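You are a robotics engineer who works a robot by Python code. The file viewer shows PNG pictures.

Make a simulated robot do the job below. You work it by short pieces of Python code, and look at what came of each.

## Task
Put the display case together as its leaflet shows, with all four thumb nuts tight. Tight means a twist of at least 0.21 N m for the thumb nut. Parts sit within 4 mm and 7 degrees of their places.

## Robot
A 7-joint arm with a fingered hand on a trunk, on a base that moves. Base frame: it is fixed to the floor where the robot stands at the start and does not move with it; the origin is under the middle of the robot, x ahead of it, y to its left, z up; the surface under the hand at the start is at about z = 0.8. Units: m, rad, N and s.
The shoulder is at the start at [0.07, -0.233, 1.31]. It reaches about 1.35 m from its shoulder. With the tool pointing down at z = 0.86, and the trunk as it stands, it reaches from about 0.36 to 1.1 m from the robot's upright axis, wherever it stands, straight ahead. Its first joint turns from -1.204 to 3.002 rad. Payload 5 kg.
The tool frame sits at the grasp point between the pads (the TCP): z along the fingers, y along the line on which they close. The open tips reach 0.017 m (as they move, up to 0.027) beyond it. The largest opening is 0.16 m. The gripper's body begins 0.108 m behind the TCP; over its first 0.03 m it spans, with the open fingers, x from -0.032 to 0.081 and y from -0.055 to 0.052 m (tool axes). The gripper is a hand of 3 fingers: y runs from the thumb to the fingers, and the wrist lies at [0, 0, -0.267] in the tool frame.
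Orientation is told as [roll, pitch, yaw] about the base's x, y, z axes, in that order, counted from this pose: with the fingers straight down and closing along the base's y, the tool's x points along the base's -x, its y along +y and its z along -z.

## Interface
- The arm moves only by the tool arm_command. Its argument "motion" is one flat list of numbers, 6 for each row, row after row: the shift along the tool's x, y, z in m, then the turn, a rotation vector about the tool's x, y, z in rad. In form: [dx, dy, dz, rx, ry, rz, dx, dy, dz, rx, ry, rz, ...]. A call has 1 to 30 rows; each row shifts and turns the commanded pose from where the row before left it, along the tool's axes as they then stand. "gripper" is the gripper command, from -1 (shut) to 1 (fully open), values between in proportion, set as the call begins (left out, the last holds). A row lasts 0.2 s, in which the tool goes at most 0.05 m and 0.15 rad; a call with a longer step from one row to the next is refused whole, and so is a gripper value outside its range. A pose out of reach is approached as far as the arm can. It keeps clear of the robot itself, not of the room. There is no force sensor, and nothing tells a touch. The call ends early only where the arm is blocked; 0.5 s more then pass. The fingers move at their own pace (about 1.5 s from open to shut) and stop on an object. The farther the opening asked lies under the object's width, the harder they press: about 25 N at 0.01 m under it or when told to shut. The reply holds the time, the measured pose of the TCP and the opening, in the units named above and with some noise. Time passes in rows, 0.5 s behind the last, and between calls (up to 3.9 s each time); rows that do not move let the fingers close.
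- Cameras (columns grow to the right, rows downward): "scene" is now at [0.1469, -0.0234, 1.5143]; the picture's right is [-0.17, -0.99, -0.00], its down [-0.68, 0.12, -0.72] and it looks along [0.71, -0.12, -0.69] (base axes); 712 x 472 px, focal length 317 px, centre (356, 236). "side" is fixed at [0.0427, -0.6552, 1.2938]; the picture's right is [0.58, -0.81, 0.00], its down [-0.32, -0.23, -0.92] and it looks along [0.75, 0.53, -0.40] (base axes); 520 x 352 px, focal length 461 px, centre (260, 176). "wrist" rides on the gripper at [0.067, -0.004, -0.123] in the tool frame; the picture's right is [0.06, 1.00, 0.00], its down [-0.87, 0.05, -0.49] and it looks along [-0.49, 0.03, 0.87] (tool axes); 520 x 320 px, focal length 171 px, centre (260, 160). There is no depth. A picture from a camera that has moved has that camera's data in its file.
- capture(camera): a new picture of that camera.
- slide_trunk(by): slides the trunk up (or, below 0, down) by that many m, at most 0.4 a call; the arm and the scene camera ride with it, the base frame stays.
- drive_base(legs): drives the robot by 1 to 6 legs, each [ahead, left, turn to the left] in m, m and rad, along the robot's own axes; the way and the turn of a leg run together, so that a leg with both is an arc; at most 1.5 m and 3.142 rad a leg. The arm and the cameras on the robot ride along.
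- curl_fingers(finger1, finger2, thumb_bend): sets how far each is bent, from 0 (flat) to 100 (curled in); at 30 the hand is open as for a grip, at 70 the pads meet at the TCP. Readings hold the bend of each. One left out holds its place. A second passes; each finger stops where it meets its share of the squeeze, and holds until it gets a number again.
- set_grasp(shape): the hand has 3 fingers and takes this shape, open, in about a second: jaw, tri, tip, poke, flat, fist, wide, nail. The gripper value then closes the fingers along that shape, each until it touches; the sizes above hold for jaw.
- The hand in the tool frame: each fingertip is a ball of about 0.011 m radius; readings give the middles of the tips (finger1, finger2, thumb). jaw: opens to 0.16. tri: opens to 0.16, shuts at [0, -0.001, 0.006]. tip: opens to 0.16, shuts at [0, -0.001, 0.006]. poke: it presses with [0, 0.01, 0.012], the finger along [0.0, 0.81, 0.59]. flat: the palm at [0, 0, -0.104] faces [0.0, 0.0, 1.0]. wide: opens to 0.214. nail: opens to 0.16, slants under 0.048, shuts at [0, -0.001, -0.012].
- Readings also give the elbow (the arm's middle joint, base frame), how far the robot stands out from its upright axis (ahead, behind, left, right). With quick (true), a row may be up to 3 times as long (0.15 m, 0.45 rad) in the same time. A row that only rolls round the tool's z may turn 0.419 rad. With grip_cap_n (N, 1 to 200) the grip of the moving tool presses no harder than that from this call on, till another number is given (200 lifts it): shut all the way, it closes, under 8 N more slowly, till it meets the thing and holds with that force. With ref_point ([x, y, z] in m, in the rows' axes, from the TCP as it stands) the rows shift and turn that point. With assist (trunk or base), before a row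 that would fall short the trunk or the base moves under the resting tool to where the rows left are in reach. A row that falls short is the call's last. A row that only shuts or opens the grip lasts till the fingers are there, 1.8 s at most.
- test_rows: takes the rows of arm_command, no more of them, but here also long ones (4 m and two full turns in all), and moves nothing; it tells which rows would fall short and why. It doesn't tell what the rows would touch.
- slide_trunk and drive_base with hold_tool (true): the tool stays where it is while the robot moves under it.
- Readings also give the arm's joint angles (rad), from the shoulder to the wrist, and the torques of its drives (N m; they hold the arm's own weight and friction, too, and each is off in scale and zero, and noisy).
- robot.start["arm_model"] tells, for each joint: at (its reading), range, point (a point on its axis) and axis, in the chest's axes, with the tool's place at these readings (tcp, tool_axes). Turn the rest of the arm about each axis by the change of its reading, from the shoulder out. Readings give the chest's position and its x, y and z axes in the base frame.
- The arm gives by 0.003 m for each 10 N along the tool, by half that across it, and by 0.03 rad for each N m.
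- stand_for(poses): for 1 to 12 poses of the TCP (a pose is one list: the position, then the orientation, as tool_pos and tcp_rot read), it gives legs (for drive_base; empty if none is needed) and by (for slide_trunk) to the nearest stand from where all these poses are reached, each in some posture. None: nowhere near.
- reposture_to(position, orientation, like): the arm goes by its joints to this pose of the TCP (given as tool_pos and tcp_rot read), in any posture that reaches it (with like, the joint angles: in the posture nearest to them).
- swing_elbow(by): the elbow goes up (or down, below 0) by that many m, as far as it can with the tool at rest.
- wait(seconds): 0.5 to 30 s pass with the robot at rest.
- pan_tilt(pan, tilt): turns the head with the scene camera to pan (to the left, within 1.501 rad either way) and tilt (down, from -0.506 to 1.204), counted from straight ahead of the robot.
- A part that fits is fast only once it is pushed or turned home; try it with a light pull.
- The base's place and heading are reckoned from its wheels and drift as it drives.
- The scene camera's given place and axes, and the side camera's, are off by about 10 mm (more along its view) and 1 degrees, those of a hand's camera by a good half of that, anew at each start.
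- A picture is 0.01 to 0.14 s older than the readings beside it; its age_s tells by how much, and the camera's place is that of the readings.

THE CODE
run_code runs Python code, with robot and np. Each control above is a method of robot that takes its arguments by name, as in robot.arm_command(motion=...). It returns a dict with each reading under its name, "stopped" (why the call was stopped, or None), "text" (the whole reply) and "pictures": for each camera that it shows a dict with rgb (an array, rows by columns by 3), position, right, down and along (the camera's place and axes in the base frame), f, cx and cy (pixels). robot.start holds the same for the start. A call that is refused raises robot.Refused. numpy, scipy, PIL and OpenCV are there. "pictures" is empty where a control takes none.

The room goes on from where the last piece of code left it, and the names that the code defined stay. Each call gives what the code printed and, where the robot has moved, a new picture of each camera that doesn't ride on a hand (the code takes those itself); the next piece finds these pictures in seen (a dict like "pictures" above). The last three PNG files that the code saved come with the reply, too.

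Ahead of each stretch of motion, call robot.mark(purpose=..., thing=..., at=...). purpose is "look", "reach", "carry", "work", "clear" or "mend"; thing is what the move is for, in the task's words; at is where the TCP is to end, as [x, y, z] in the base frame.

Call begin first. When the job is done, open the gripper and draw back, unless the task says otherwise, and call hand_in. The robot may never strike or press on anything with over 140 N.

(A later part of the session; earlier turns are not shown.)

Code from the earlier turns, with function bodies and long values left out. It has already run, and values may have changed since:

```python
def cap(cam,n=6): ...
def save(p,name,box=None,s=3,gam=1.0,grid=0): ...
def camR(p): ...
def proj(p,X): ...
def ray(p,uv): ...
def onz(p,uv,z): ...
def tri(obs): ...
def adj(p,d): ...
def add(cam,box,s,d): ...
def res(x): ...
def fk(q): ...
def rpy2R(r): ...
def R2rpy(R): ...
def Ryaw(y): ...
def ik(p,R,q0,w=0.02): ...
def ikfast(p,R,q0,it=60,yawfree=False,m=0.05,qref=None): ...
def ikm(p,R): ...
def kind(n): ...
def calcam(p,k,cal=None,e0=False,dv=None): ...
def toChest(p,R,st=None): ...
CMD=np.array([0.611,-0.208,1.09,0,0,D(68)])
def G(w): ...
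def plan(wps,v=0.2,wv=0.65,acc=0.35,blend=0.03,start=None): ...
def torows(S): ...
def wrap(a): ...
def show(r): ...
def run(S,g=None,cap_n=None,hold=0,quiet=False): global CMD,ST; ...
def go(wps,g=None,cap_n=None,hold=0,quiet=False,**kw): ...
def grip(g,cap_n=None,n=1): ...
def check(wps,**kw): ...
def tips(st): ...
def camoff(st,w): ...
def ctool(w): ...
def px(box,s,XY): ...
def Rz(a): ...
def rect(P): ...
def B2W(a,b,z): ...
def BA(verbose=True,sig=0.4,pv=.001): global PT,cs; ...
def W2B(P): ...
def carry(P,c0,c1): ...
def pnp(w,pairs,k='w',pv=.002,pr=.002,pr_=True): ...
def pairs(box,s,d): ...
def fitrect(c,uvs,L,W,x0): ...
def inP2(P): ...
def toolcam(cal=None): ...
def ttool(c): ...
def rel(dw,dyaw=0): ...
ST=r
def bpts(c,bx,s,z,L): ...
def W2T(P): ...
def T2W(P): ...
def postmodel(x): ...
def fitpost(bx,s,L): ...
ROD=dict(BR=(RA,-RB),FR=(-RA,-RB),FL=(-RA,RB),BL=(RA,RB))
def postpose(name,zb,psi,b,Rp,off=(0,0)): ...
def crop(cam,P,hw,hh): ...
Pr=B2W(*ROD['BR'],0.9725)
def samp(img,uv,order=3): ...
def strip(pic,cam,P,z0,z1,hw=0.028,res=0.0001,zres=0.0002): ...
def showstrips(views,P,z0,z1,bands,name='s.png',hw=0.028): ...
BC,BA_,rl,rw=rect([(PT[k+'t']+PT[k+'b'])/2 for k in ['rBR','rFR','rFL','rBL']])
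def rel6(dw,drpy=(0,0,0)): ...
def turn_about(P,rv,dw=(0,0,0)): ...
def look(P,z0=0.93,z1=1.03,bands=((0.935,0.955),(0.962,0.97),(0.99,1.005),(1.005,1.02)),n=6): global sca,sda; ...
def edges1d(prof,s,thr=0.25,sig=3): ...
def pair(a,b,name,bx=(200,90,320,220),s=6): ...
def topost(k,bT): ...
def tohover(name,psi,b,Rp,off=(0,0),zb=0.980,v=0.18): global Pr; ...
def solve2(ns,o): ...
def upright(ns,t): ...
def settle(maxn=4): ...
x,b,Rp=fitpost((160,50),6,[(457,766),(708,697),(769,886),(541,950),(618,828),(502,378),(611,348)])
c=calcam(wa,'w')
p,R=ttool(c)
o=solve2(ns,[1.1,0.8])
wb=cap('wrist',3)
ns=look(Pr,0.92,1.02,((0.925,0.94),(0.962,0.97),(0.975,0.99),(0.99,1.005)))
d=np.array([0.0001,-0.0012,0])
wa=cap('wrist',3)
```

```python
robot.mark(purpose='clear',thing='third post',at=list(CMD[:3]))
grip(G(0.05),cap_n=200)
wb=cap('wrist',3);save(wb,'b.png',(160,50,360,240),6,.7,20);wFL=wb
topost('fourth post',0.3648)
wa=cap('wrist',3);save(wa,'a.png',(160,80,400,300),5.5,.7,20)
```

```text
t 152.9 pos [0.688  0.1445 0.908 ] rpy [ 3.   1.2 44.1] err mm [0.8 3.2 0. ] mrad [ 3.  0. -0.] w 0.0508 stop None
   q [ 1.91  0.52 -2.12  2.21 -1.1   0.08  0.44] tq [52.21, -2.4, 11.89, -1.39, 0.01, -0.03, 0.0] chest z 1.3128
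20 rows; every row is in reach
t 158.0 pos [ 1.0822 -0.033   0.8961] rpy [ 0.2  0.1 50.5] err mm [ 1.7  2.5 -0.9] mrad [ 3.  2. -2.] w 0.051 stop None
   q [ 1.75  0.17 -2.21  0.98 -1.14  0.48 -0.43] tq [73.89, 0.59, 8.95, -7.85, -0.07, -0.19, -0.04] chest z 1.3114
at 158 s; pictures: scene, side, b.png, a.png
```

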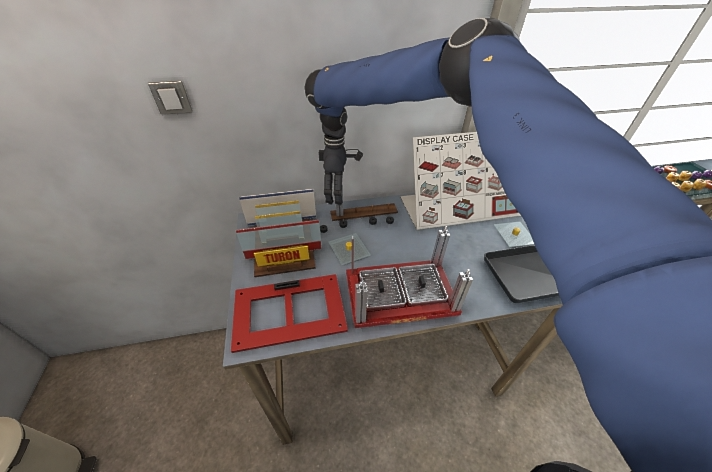

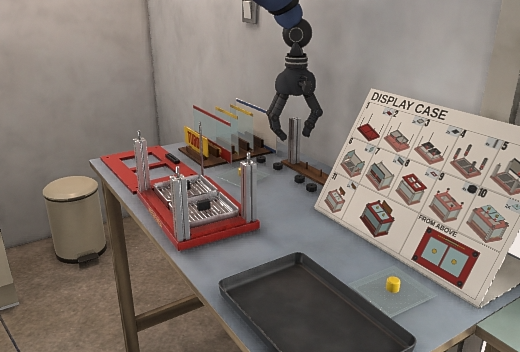

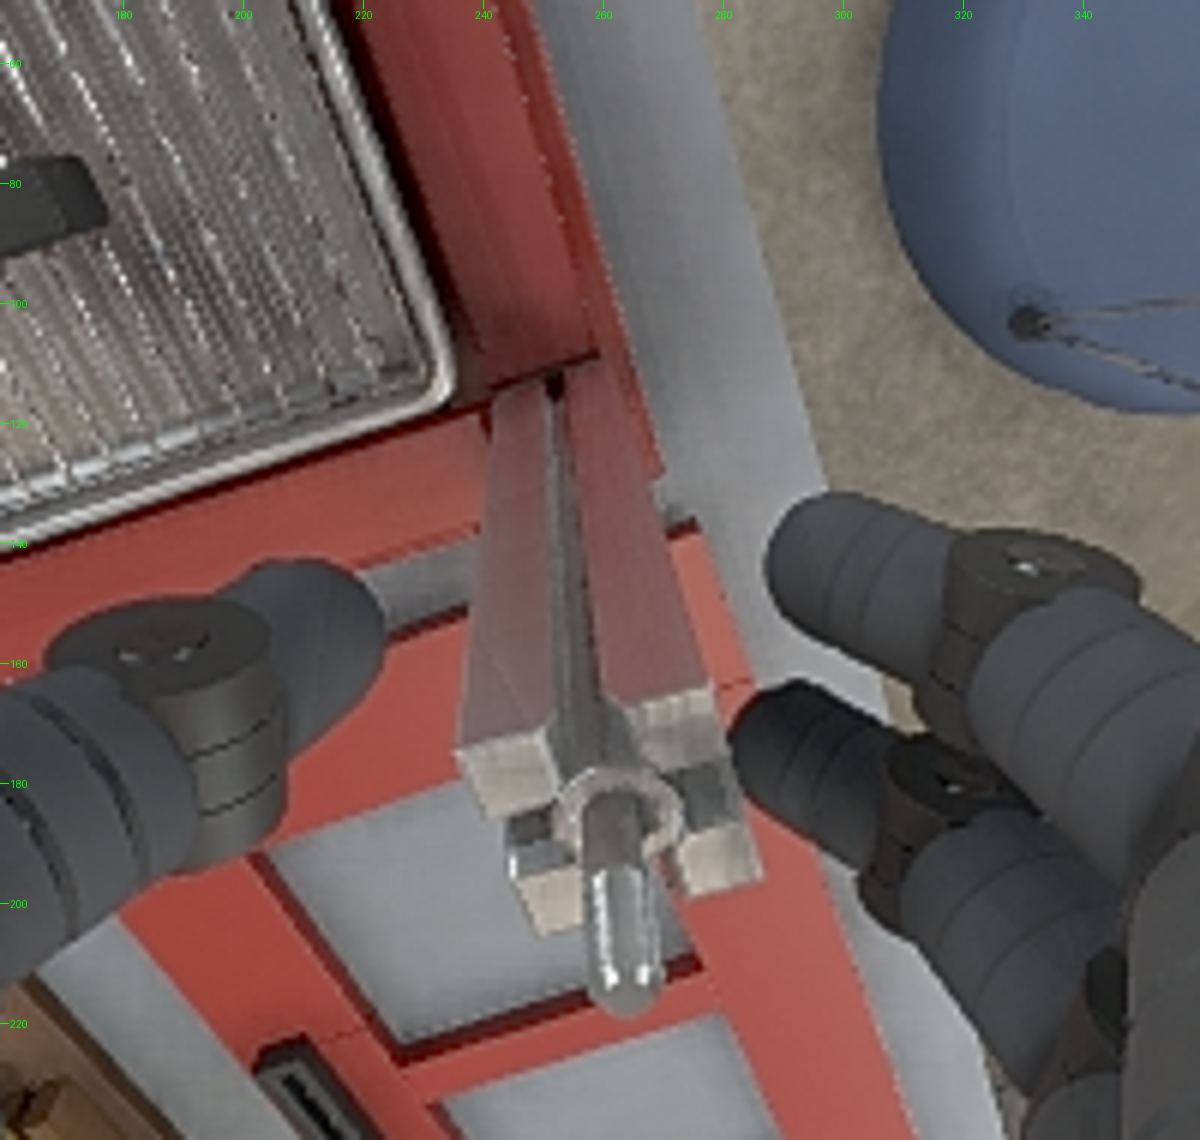

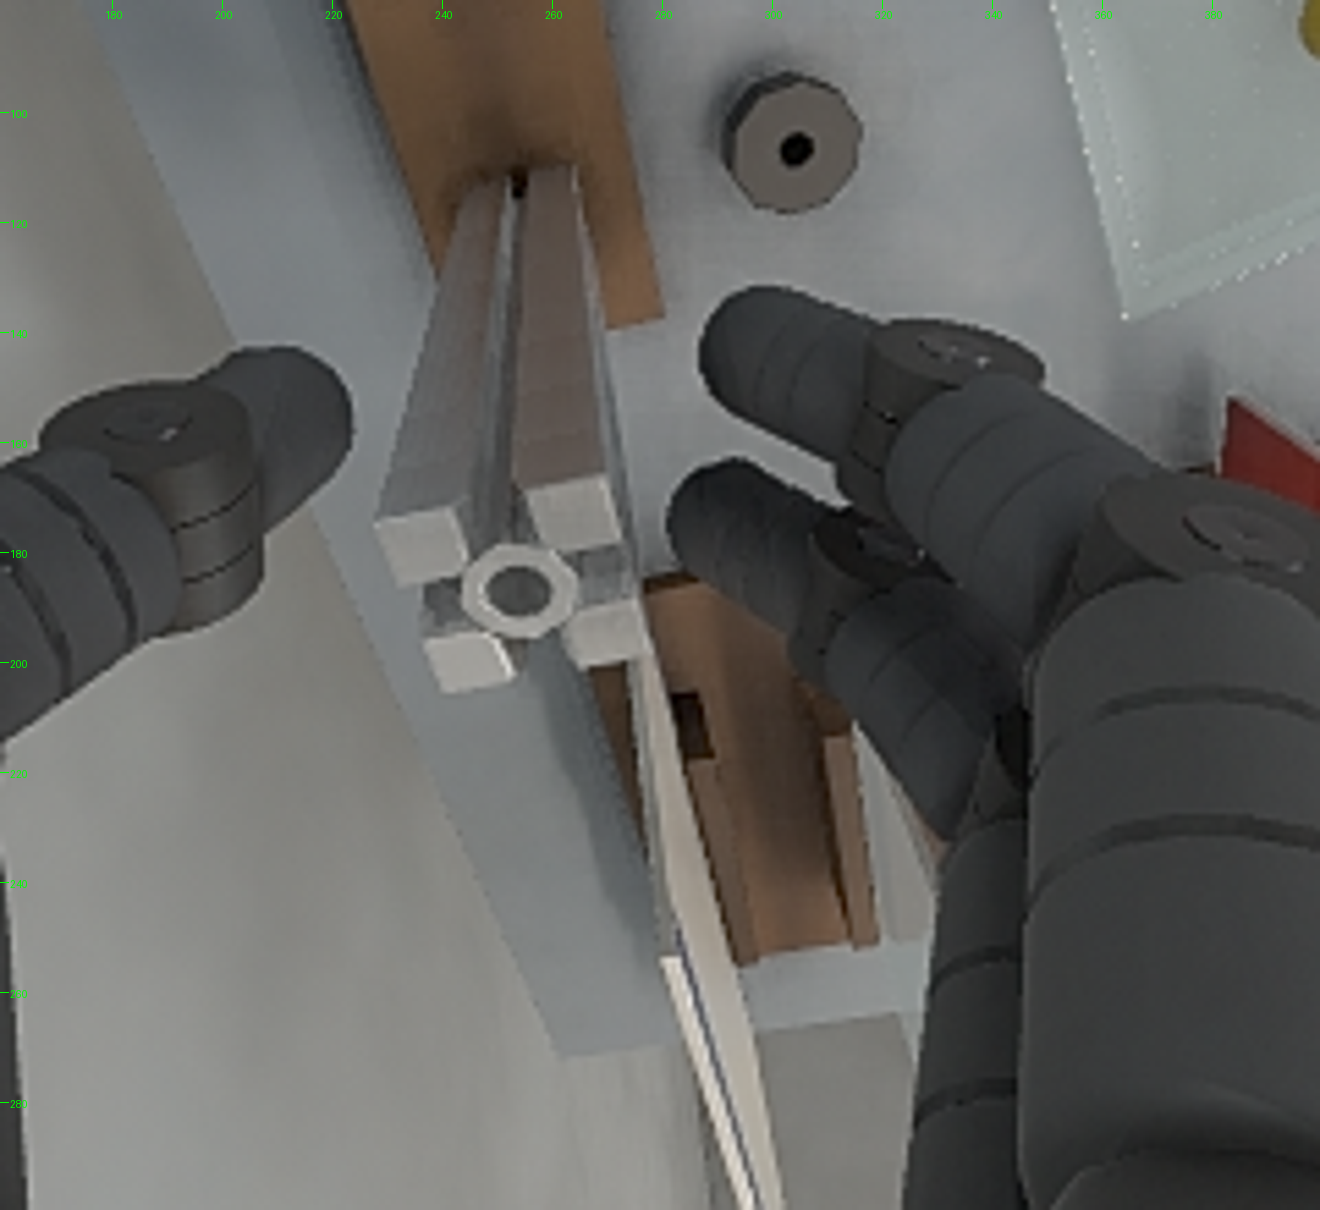

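```python
wP4=wa;stP4=ST
run(np.array([CMD]),g=-1,hold=6);print(ST['fingertips'])
settle()
wa=cap('wrist',3)
robot.mark(purpose='carry',thing='fourth post',at=list(B2W(*ROD['BL'],0.905)))
go([rel([0,0,0.025]),rel([0,0,0.15])],v=[0.06,0.18],blend=0.01);print(ST['fingertips'])
wb=cap('wrist',3);pair(wa,wb,'a.png')
```

```text
t 160.8 pos [ 1.0809 -0.0336  0.8948] rpy [ 0.2  0.1 50.5] err mm [ 0.4  1.9 -2.2] mrad [ 3.  2. -2.] w 0.0113 stop None
   q [ 1.75  0.18 -2.21  0.98 -1.14  0.48 -0.43] tq [73.85, 0.29, 8.75, -8.18, 0.03, -0.34, -0.13] chest z 1.3114
[[0.0153, 0.0212, 0.0065], [-0.0156, 0.0, 0.0015], [0.0005, -0.0165, 0.0026]]
161.3 0.0109 [[0.0151, 0.0217, 0.0066], [-0.0151, 0.0004, 0.0027], [0.0005, -0.0165, 0.0026]]
t 163.4 pos [ 1.0822 -0.0354  1.0466] rpy [ 0.2  0.1 50.5] err mm [ 1.7  0.1 -0.4] mrad [ 3.  1. -2.] w 0.0094 stop None
   q [ 1.91  0.18 -2.18  0.99 -1.29  0.57 -0.49] tq [73.5, 0.4, 9.35, -9.07, -0.26, -0.13, 0.02] chest z 1.3114
[[0.0151, 0.0217, 0.0066], [-0.0151, 0.0004, 0.0027], [0.0001, -0.0145, 0.0027]]
at 163 s; pictures: scene, side, a.png
```

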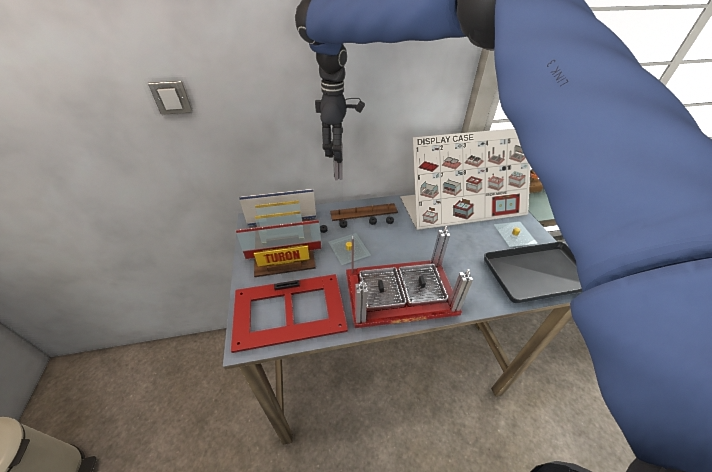

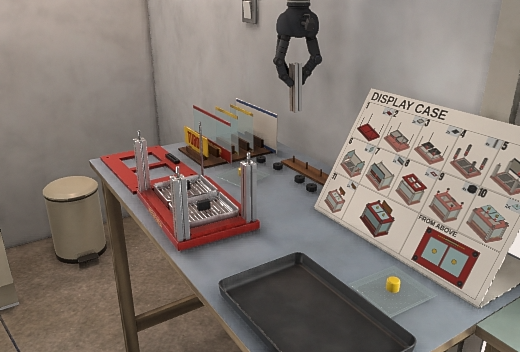

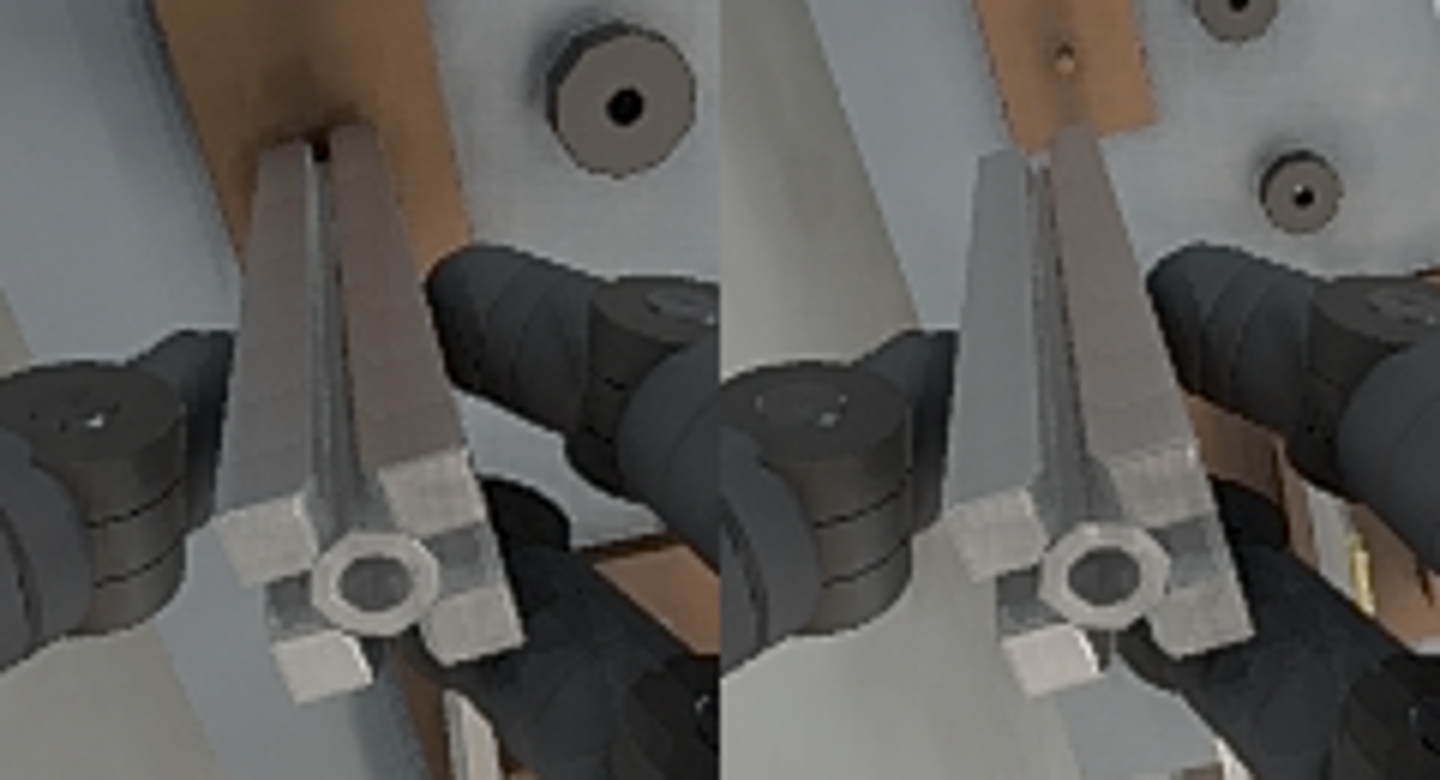

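```python
x,b,Rp=fitpost((200,90),6,[(220,511),(474,438),(535,637),(305,699),(384,575),(262,155),(373,123)])
tohover('BL',BA_+np.pi/2,b,Rp,zb=0.978)
wa=cap('wrist',4);save(wa,'a.png',(160,50,360,230),6,.7,20);print(ST['fingertips'])
ns=look(Pr)
```

```text
top [  8.4   5.5 -41.6] bottom [ 4.4 -1.  87.7] rot deg [  3.15  -1.23 -20.65] rms 0.24
[0.8237 0.0758 1.0655] [ 2.8655  1.7688 44.0456]
12 rows; every row is in reach
t 166.6 pos [0.8232 0.0763 1.0649] rpy [ 2.9  1.7 44.2] err mm [-0.5  0.5 -0.6] mrad [ 1. -2.  2.] w 0.0091 stop None
   q [ 2.11  0.48 -2.1   1.88 -1.2   0.42  0.17] tq [57.26, -3.13, 12.97, -6.21, -0.09, -0.14, 0.0] chest z 1.3109
[[0.015, 0.0202, 0.0059], [-0.0151, -0.0001, 0.0038], [0.0001, -0.016, 0.0035]]
n [-0.5466 -0.8374  0.    ]
  band 0.935 0.955 -17.2(+1) -7.2(+1) -2.6(-4) 1.3(+4)
  band 0.962 0.97 -2.2(-1) 0.9(+3) 4.0(-2) 8.6(-1)
  band 0.99 1.005 -9.3(+1) 2.3(-3) 5.9(+5)
  band 1.005 1.02 -14.0(+3) -8.8(+1) 1.2(-3) 5.7(+4)
n [ 0.6781 -0.735   0.    ]
  band 0.935 0.955 -27.3(+2) -23.0(+2) -20.2(-1) -6.0(+1) -3.1(-4) -0.3(+1) 4.2(+3)
  band 0.962 0.97 -2.0(-7) 2.6(+6)
  band 0.99 1.005 -14.6(-2) -5.2(+3) 4.3(-6) 8.4(+5) 16.7(-3)
  band 1.005 1.02 -13.7(-2) -5.0(+2) 4.6(-7) 7.8(+7) 17.0(-3)
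at 167 s; pictures: scene, side, a.png, s.png
```

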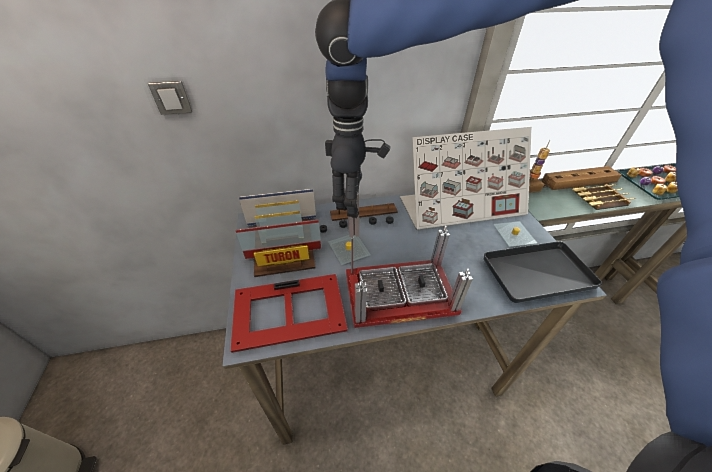

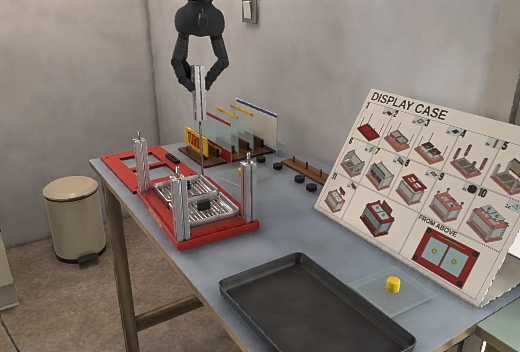

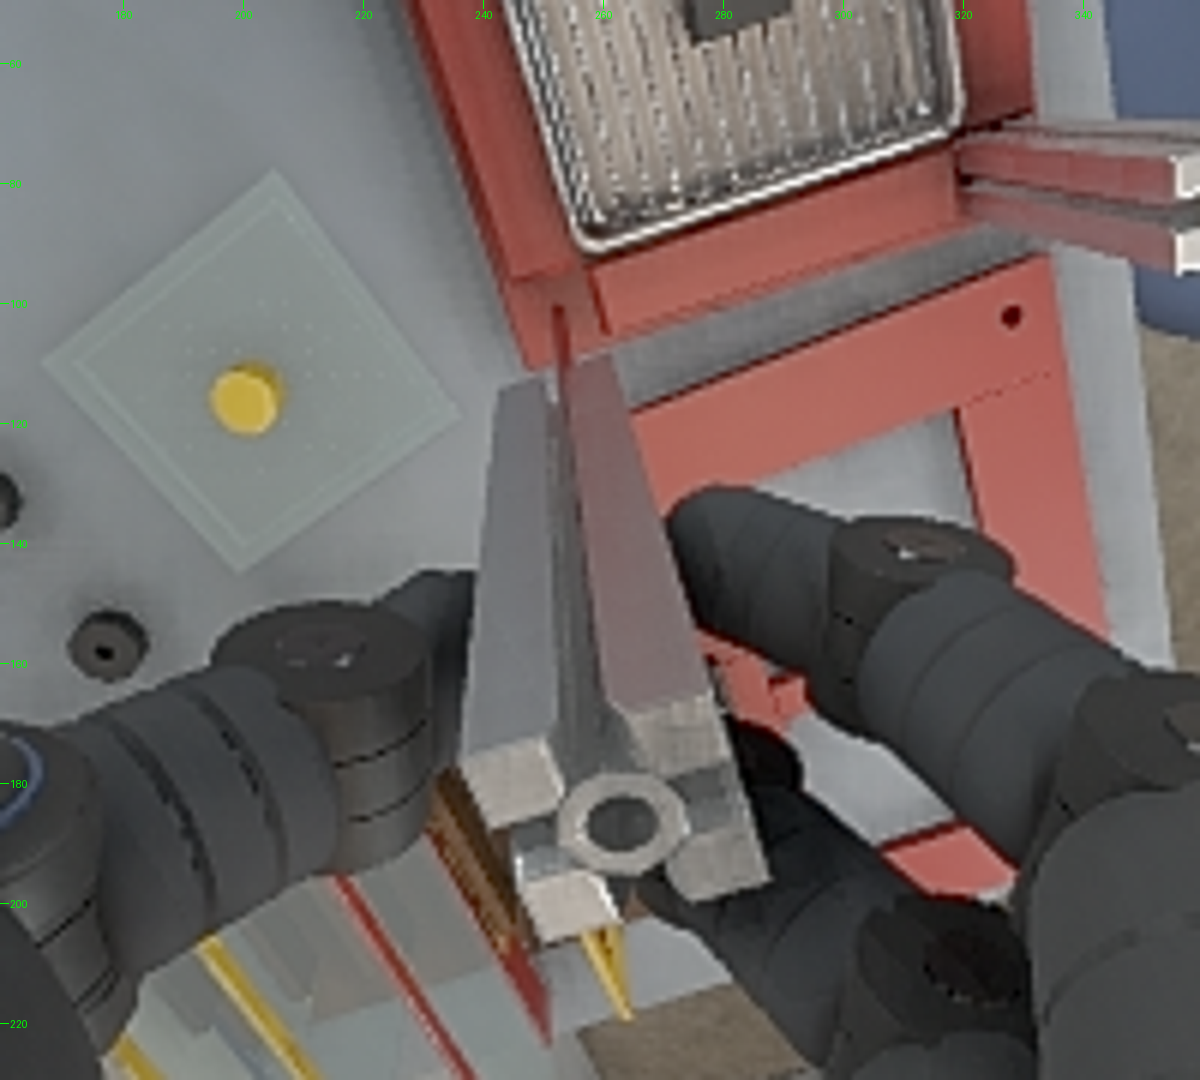

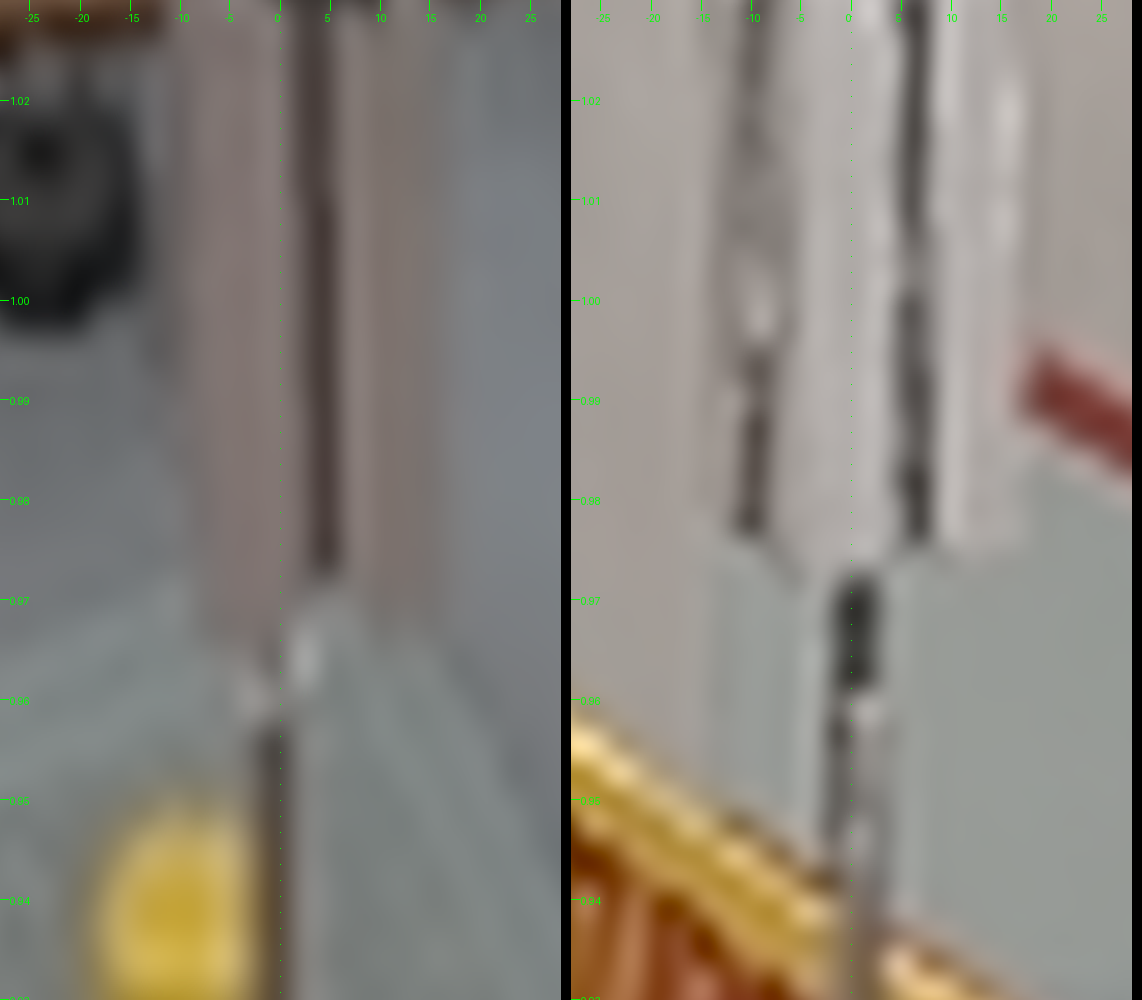

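```python
wBL=wa;stBL=ST
o=solve2(ns,[3.1,0.7]);print(o)
go([rel6(-o*1e-3*0.85+[0,0,-0.0015])],v=0.012,hold=1)
ns=look(Pr)
```

```text
[-1.7454 -2.5627  0.    ]
t 167.3 pos [0.8256 0.0775 1.0635] rpy [ 2.9  1.7 44.2] err mm [ 0.4 -0.5 -0.5] mrad [ 1. -2.  2.] w 0.0091 stop None
   q [ 2.11  0.48 -2.09  1.88 -1.2   0.42  0.17] tq [57.19, -3.24, 12.83, -6.04, -0.05, -0.08, -0.06] chest z 1.3109
n [-0.5467 -0.8373  0.    ]
  band 0.935 0.955 -17.5(+1) -7.3(+1) -2.7(-4) 1.3(+4)
  band 0.962 0.97 -2.1(-2) 1.1(+3) 4.6(-1)
  band 0.99 1.005 -14.3(+3) -0.5(-3) 3.3(+4)
  band 1.005 1.02 -14.2(+6) -11.0(-2) -1.5(-4) 3.0(+3)
n [ 0.6781 -0.735   0.    ]
  band 0.935 0.955 -27.3(+2) -23.0(+2) -20.2(-1) -6.0(+1) -3.1(-4) -0.2(+1) 4.2(+3)
  band 0.962 0.97 -1.5(-5) 2.8(+6)
  band 0.99 1.005 -10.4(-4) -7.2(+5) 5.2(-6) 9.0(+9) 12.0(-2) 17.9(-3)
  band 1.005 1.02 -14.0(-3) -4.6(+4) 1.8(+2) 5.0(-7) 9.0(+5) 17.2(-2)
at 167 s; pictures: scene, side, s.png
```

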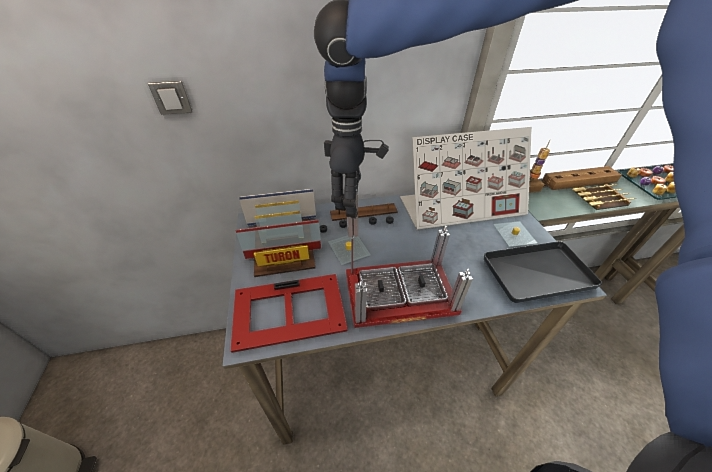

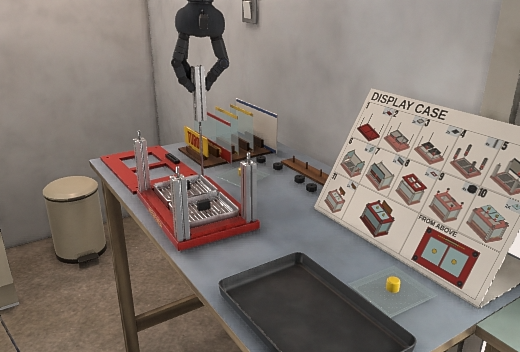

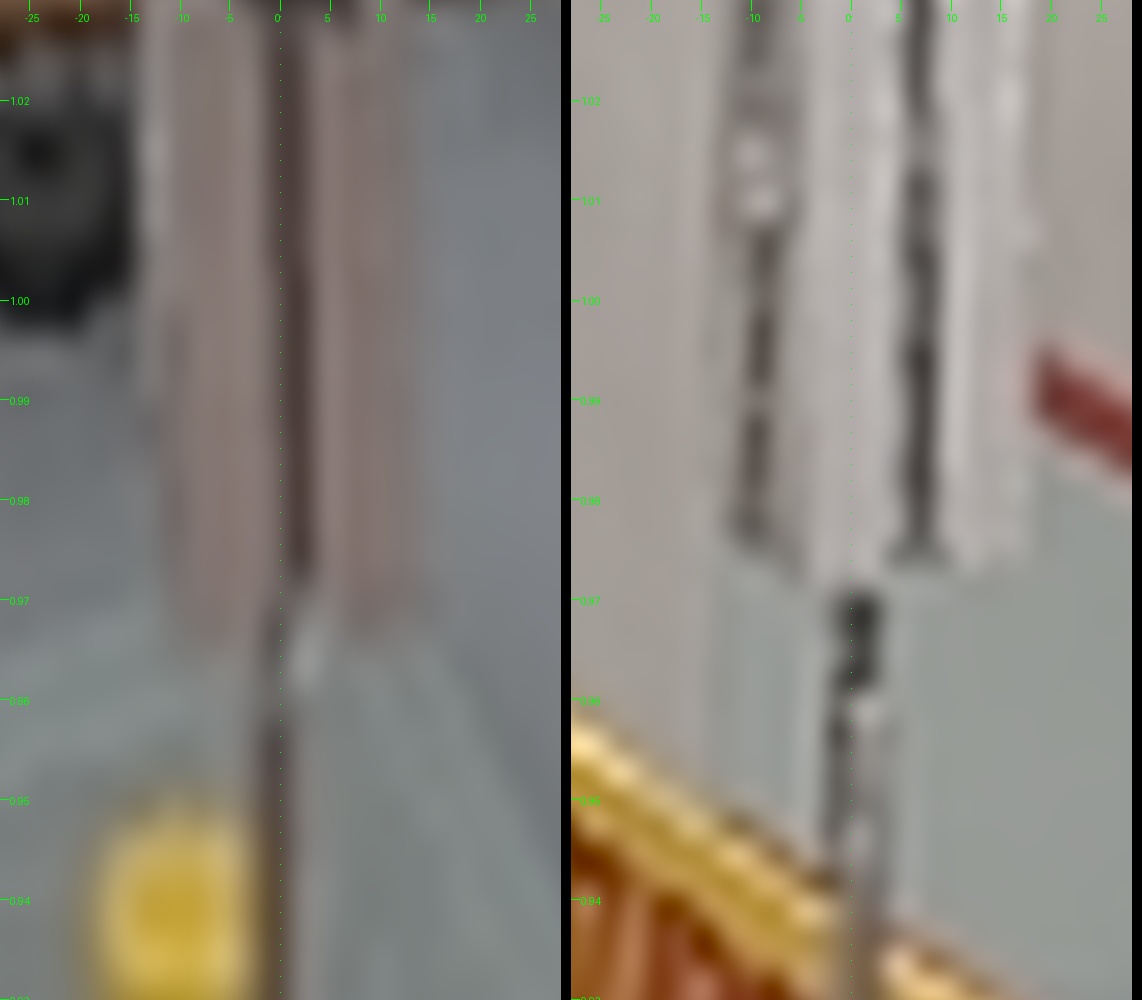

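```python
o=solve2(ns,[0.4,1.3]);print(o)
wa=cap('wrist',3)
d=-o*1e-3*0.9
go([rel6(d+[0,0,-0.001]),rel6(d+[0,0,-0.024])],v=[0.005,0.016],blend=0.0005)
wb=cap('wrist',3);pair(wa,wb,'a.png');print(ST['fingertips'])
ns=look(Pr,0.92,1.02,((0.925,0.94),(0.962,0.97),(0.975,0.99),(0.99,1.005)))
```

```text
[ 0.8194 -1.0127  0.    ]
t 169.4 pos [0.8233 0.079  1.038 ] rpy [ 2.9  1.7 44.2] err mm [-1.1  0.1 -2. ] mrad [ 1. -2.  2.] w 0.0093 stop None
   q [ 2.08  0.47 -2.11  1.88 -1.18  0.39  0.18] tq [57.84, -2.86, 12.33, -5.11, -0.08, 0.05, 0.08] chest z 1.3112
[[0.015, 0.0202, 0.0059], [-0.0146, -0.0002, 0.0029], [-0.0005, -0.0159, 0.0037]]
n [-0.5467 -0.8374  0.    ]
  band 0.925 0.94 -17.0(+2) -7.6(+1) -3.0(-4) 1.2(+4)
  band 0.962 0.97 -14.6(-2) -1.7(-5) 2.5(+3) 12.9(+1)
  band 0.975 0.99 -14.7(+1) -11.5(-1) -1.9(-3) 2.3(+2) 13.0(+1)
  band 0.99 1.005 -14.8(+3) -11.3(-2) -2.0(-2) 1.7(+1) 11.8(+1)
n [ 0.6781 -0.735   0.    ]
  band 0.925 0.94 -23.5(+2) -20.7(-3) -17.9(+2) -5.1(+2) -1.1(-2) 3.5(+4) 15.6(-1)
  band 0.962 0.97 -16.1(-2) -12.5(-2) -8.6(+3) 2.7(-6) 6.7(+4)
  band 0.975 0.99 -15.0(-2) -6.4(+2) 3.1(-7) 6.3(+6) 15.8(-2)
  band 0.99 1.005 -12.8(-4) -9.5(+4) 3.4(-6) 6.7(+8) 9.7(-2) 15.9(-2)
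at 169 s; pictures: scene, side, a.png, s.png
```

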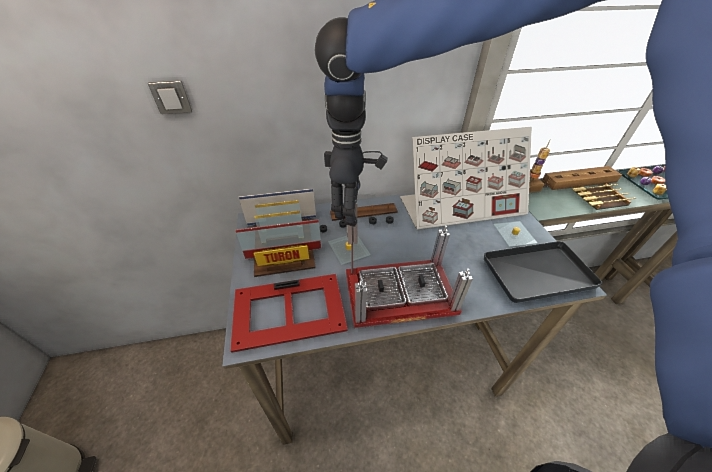

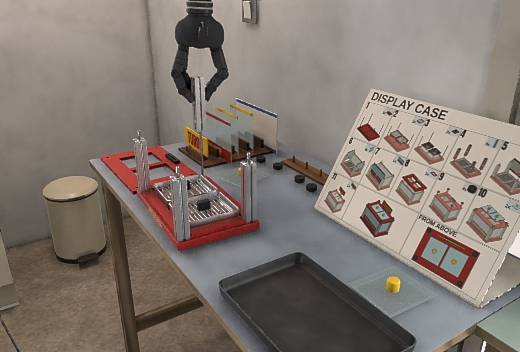

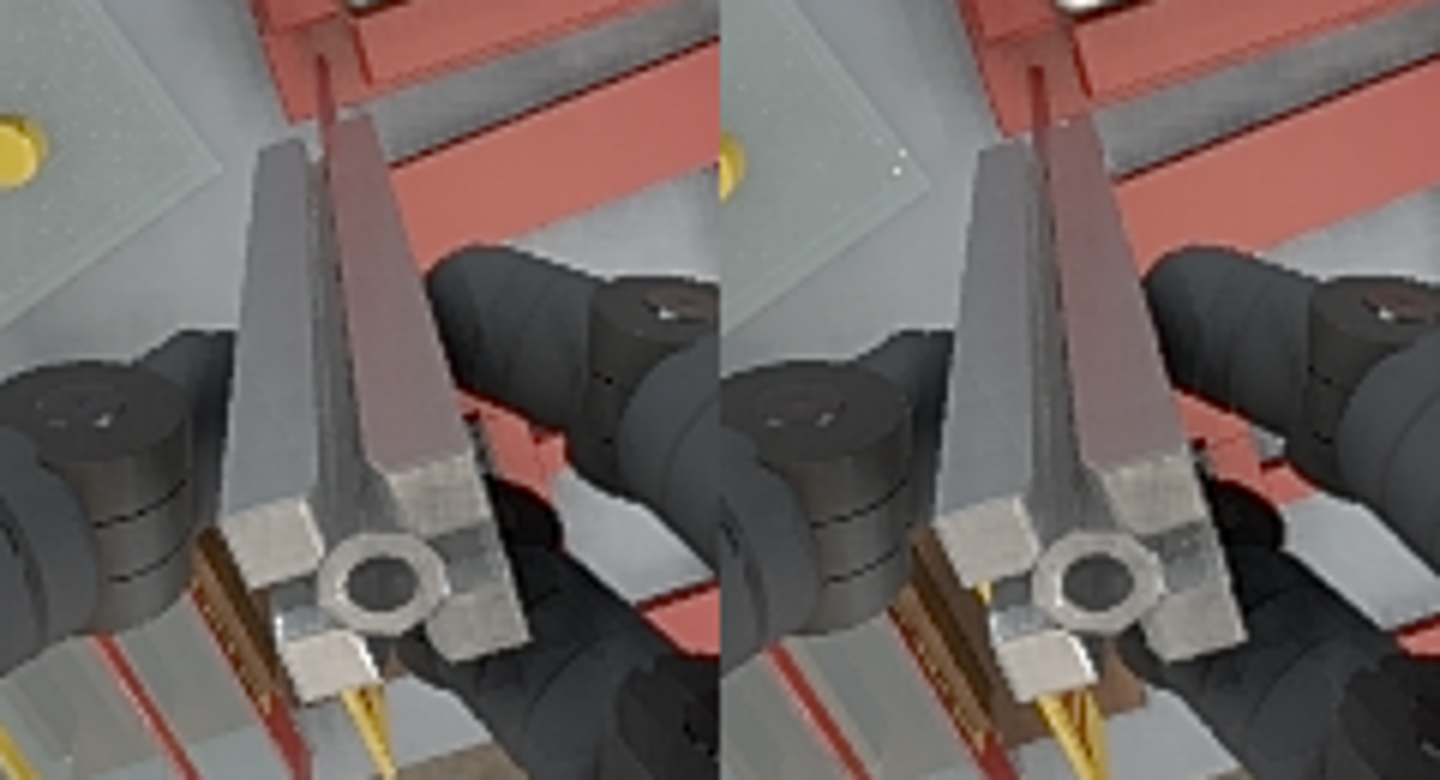

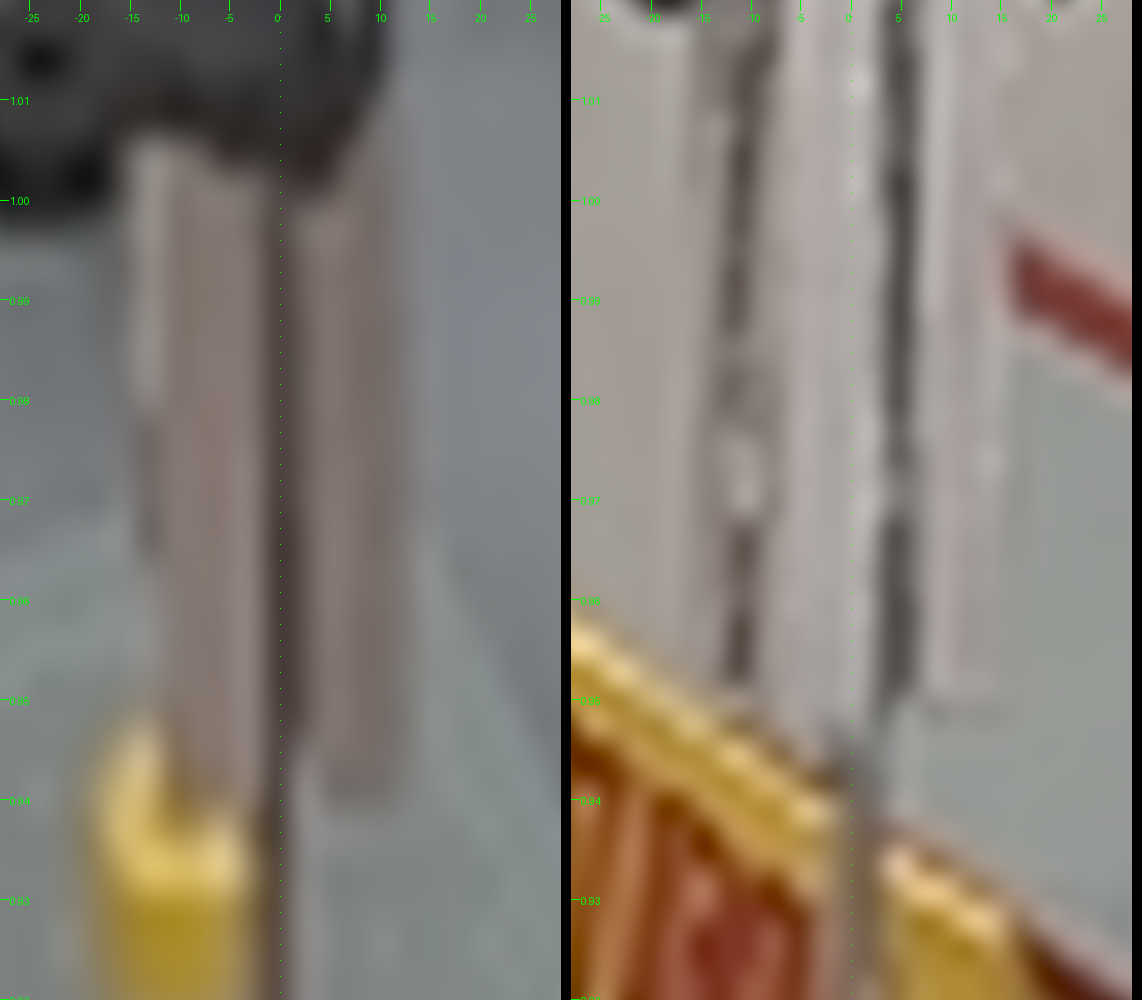

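```python
d=np.array([-0.0007,-0.0004,0])
go([rel6(d+[0,0,-0.015]),rel6(d+[0,0,-0.118]),rel6(d+[0,0,-0.131])],v=[0.03,0.07,0.02],blend=0.005)
robot.mark(purpose='clear',thing='fourth post',at=list(CMD[:3]))
grip(G(0.05),cap_n=200)
wb=cap('wrist',3);save(wb,'a.png',(160,50,360,240),6,.7,20);wBL2=wb
def onx(c,uv,x):
    d=ray(c,uv);return c['position']+d*(x-c['position'][0])/d[0]
tc=toolcam()
for xx in (0.027,0.030): print('f1 joint',onx(tc,(310,141.1),xx),onx(tc,(296,141.1),xx),onx(tc,(326,141.1),xx),'prox',onx(tc,(362,171),xx))
for xx in (0.014,0.017): print('thumb joint',onx(tc,(203.8,158),xx),onx(tc,(186,158),xx),onx(tc,(222,158),xx),'prox',onx(tc,(135,185),xx))
sca=cap('scene',6);sda=cap('side',6)
save(sca,'b.png',(225,175,335,285),12,.8,10);save(sda,'c.png',(175,90,285,180),12,.8,10)
```

```text
t 172.3 pos [0.8253 0.0783 0.9088] rpy [ 2.9  1.7 44.2] err mm [ 1.6 -0.2 -0.2] mrad [ 1. -2.  3.] w 0.0095 stop None
   q [ 1.91  0.45 -2.17  1.86 -1.09  0.22  0.18] tq [57.2, -4.51, 13.82, -3.06, 1.9, -0.17, -0.03] chest z 1.3122
t 173.7 pos [0.8257 0.0802 0.9077] rpy [ 3.   1.6 44.2] err mm [ 2.   1.7 -1.3] mrad [ 3. -3.  3.] w 0.0496 stop None
   q [ 1.91  0.45 -2.17  1.86 -1.09  0.22  0.18] tq [58.88, -1.39, 12.04, -3.62, -0.11, 0.01, 0.03] chest z 1.3122
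f1 joint [ 0.027   0.0352 -0.0156] [ 0.027   0.0256 -0.0169] [ 0.027   0.0464 -0.014 ] prox [ 0.027   0.0521 -0.0496]
f1 joint [ 0.03    0.0327 -0.0228] [ 0.03    0.0237 -0.024 ] [ 0.03    0.0431 -0.0213] prox [ 0.03    0.0484 -0.0544]
thumb joint [ 0.014  -0.0335 -0.0227] [ 0.014  -0.0444 -0.0239] [ 0.014  -0.022  -0.0214] prox [ 0.014  -0.0587 -0.0525]
thumb joint [ 0.017  -0.0318 -0.0278] [ 0.017  -0.0421 -0.029 ] [ 0.017  -0.0209 -0.0267] prox [ 0.017  -0.0556 -0.0561]
at 174 s; pictures: scene, side, a.png, b.png, c.png
```

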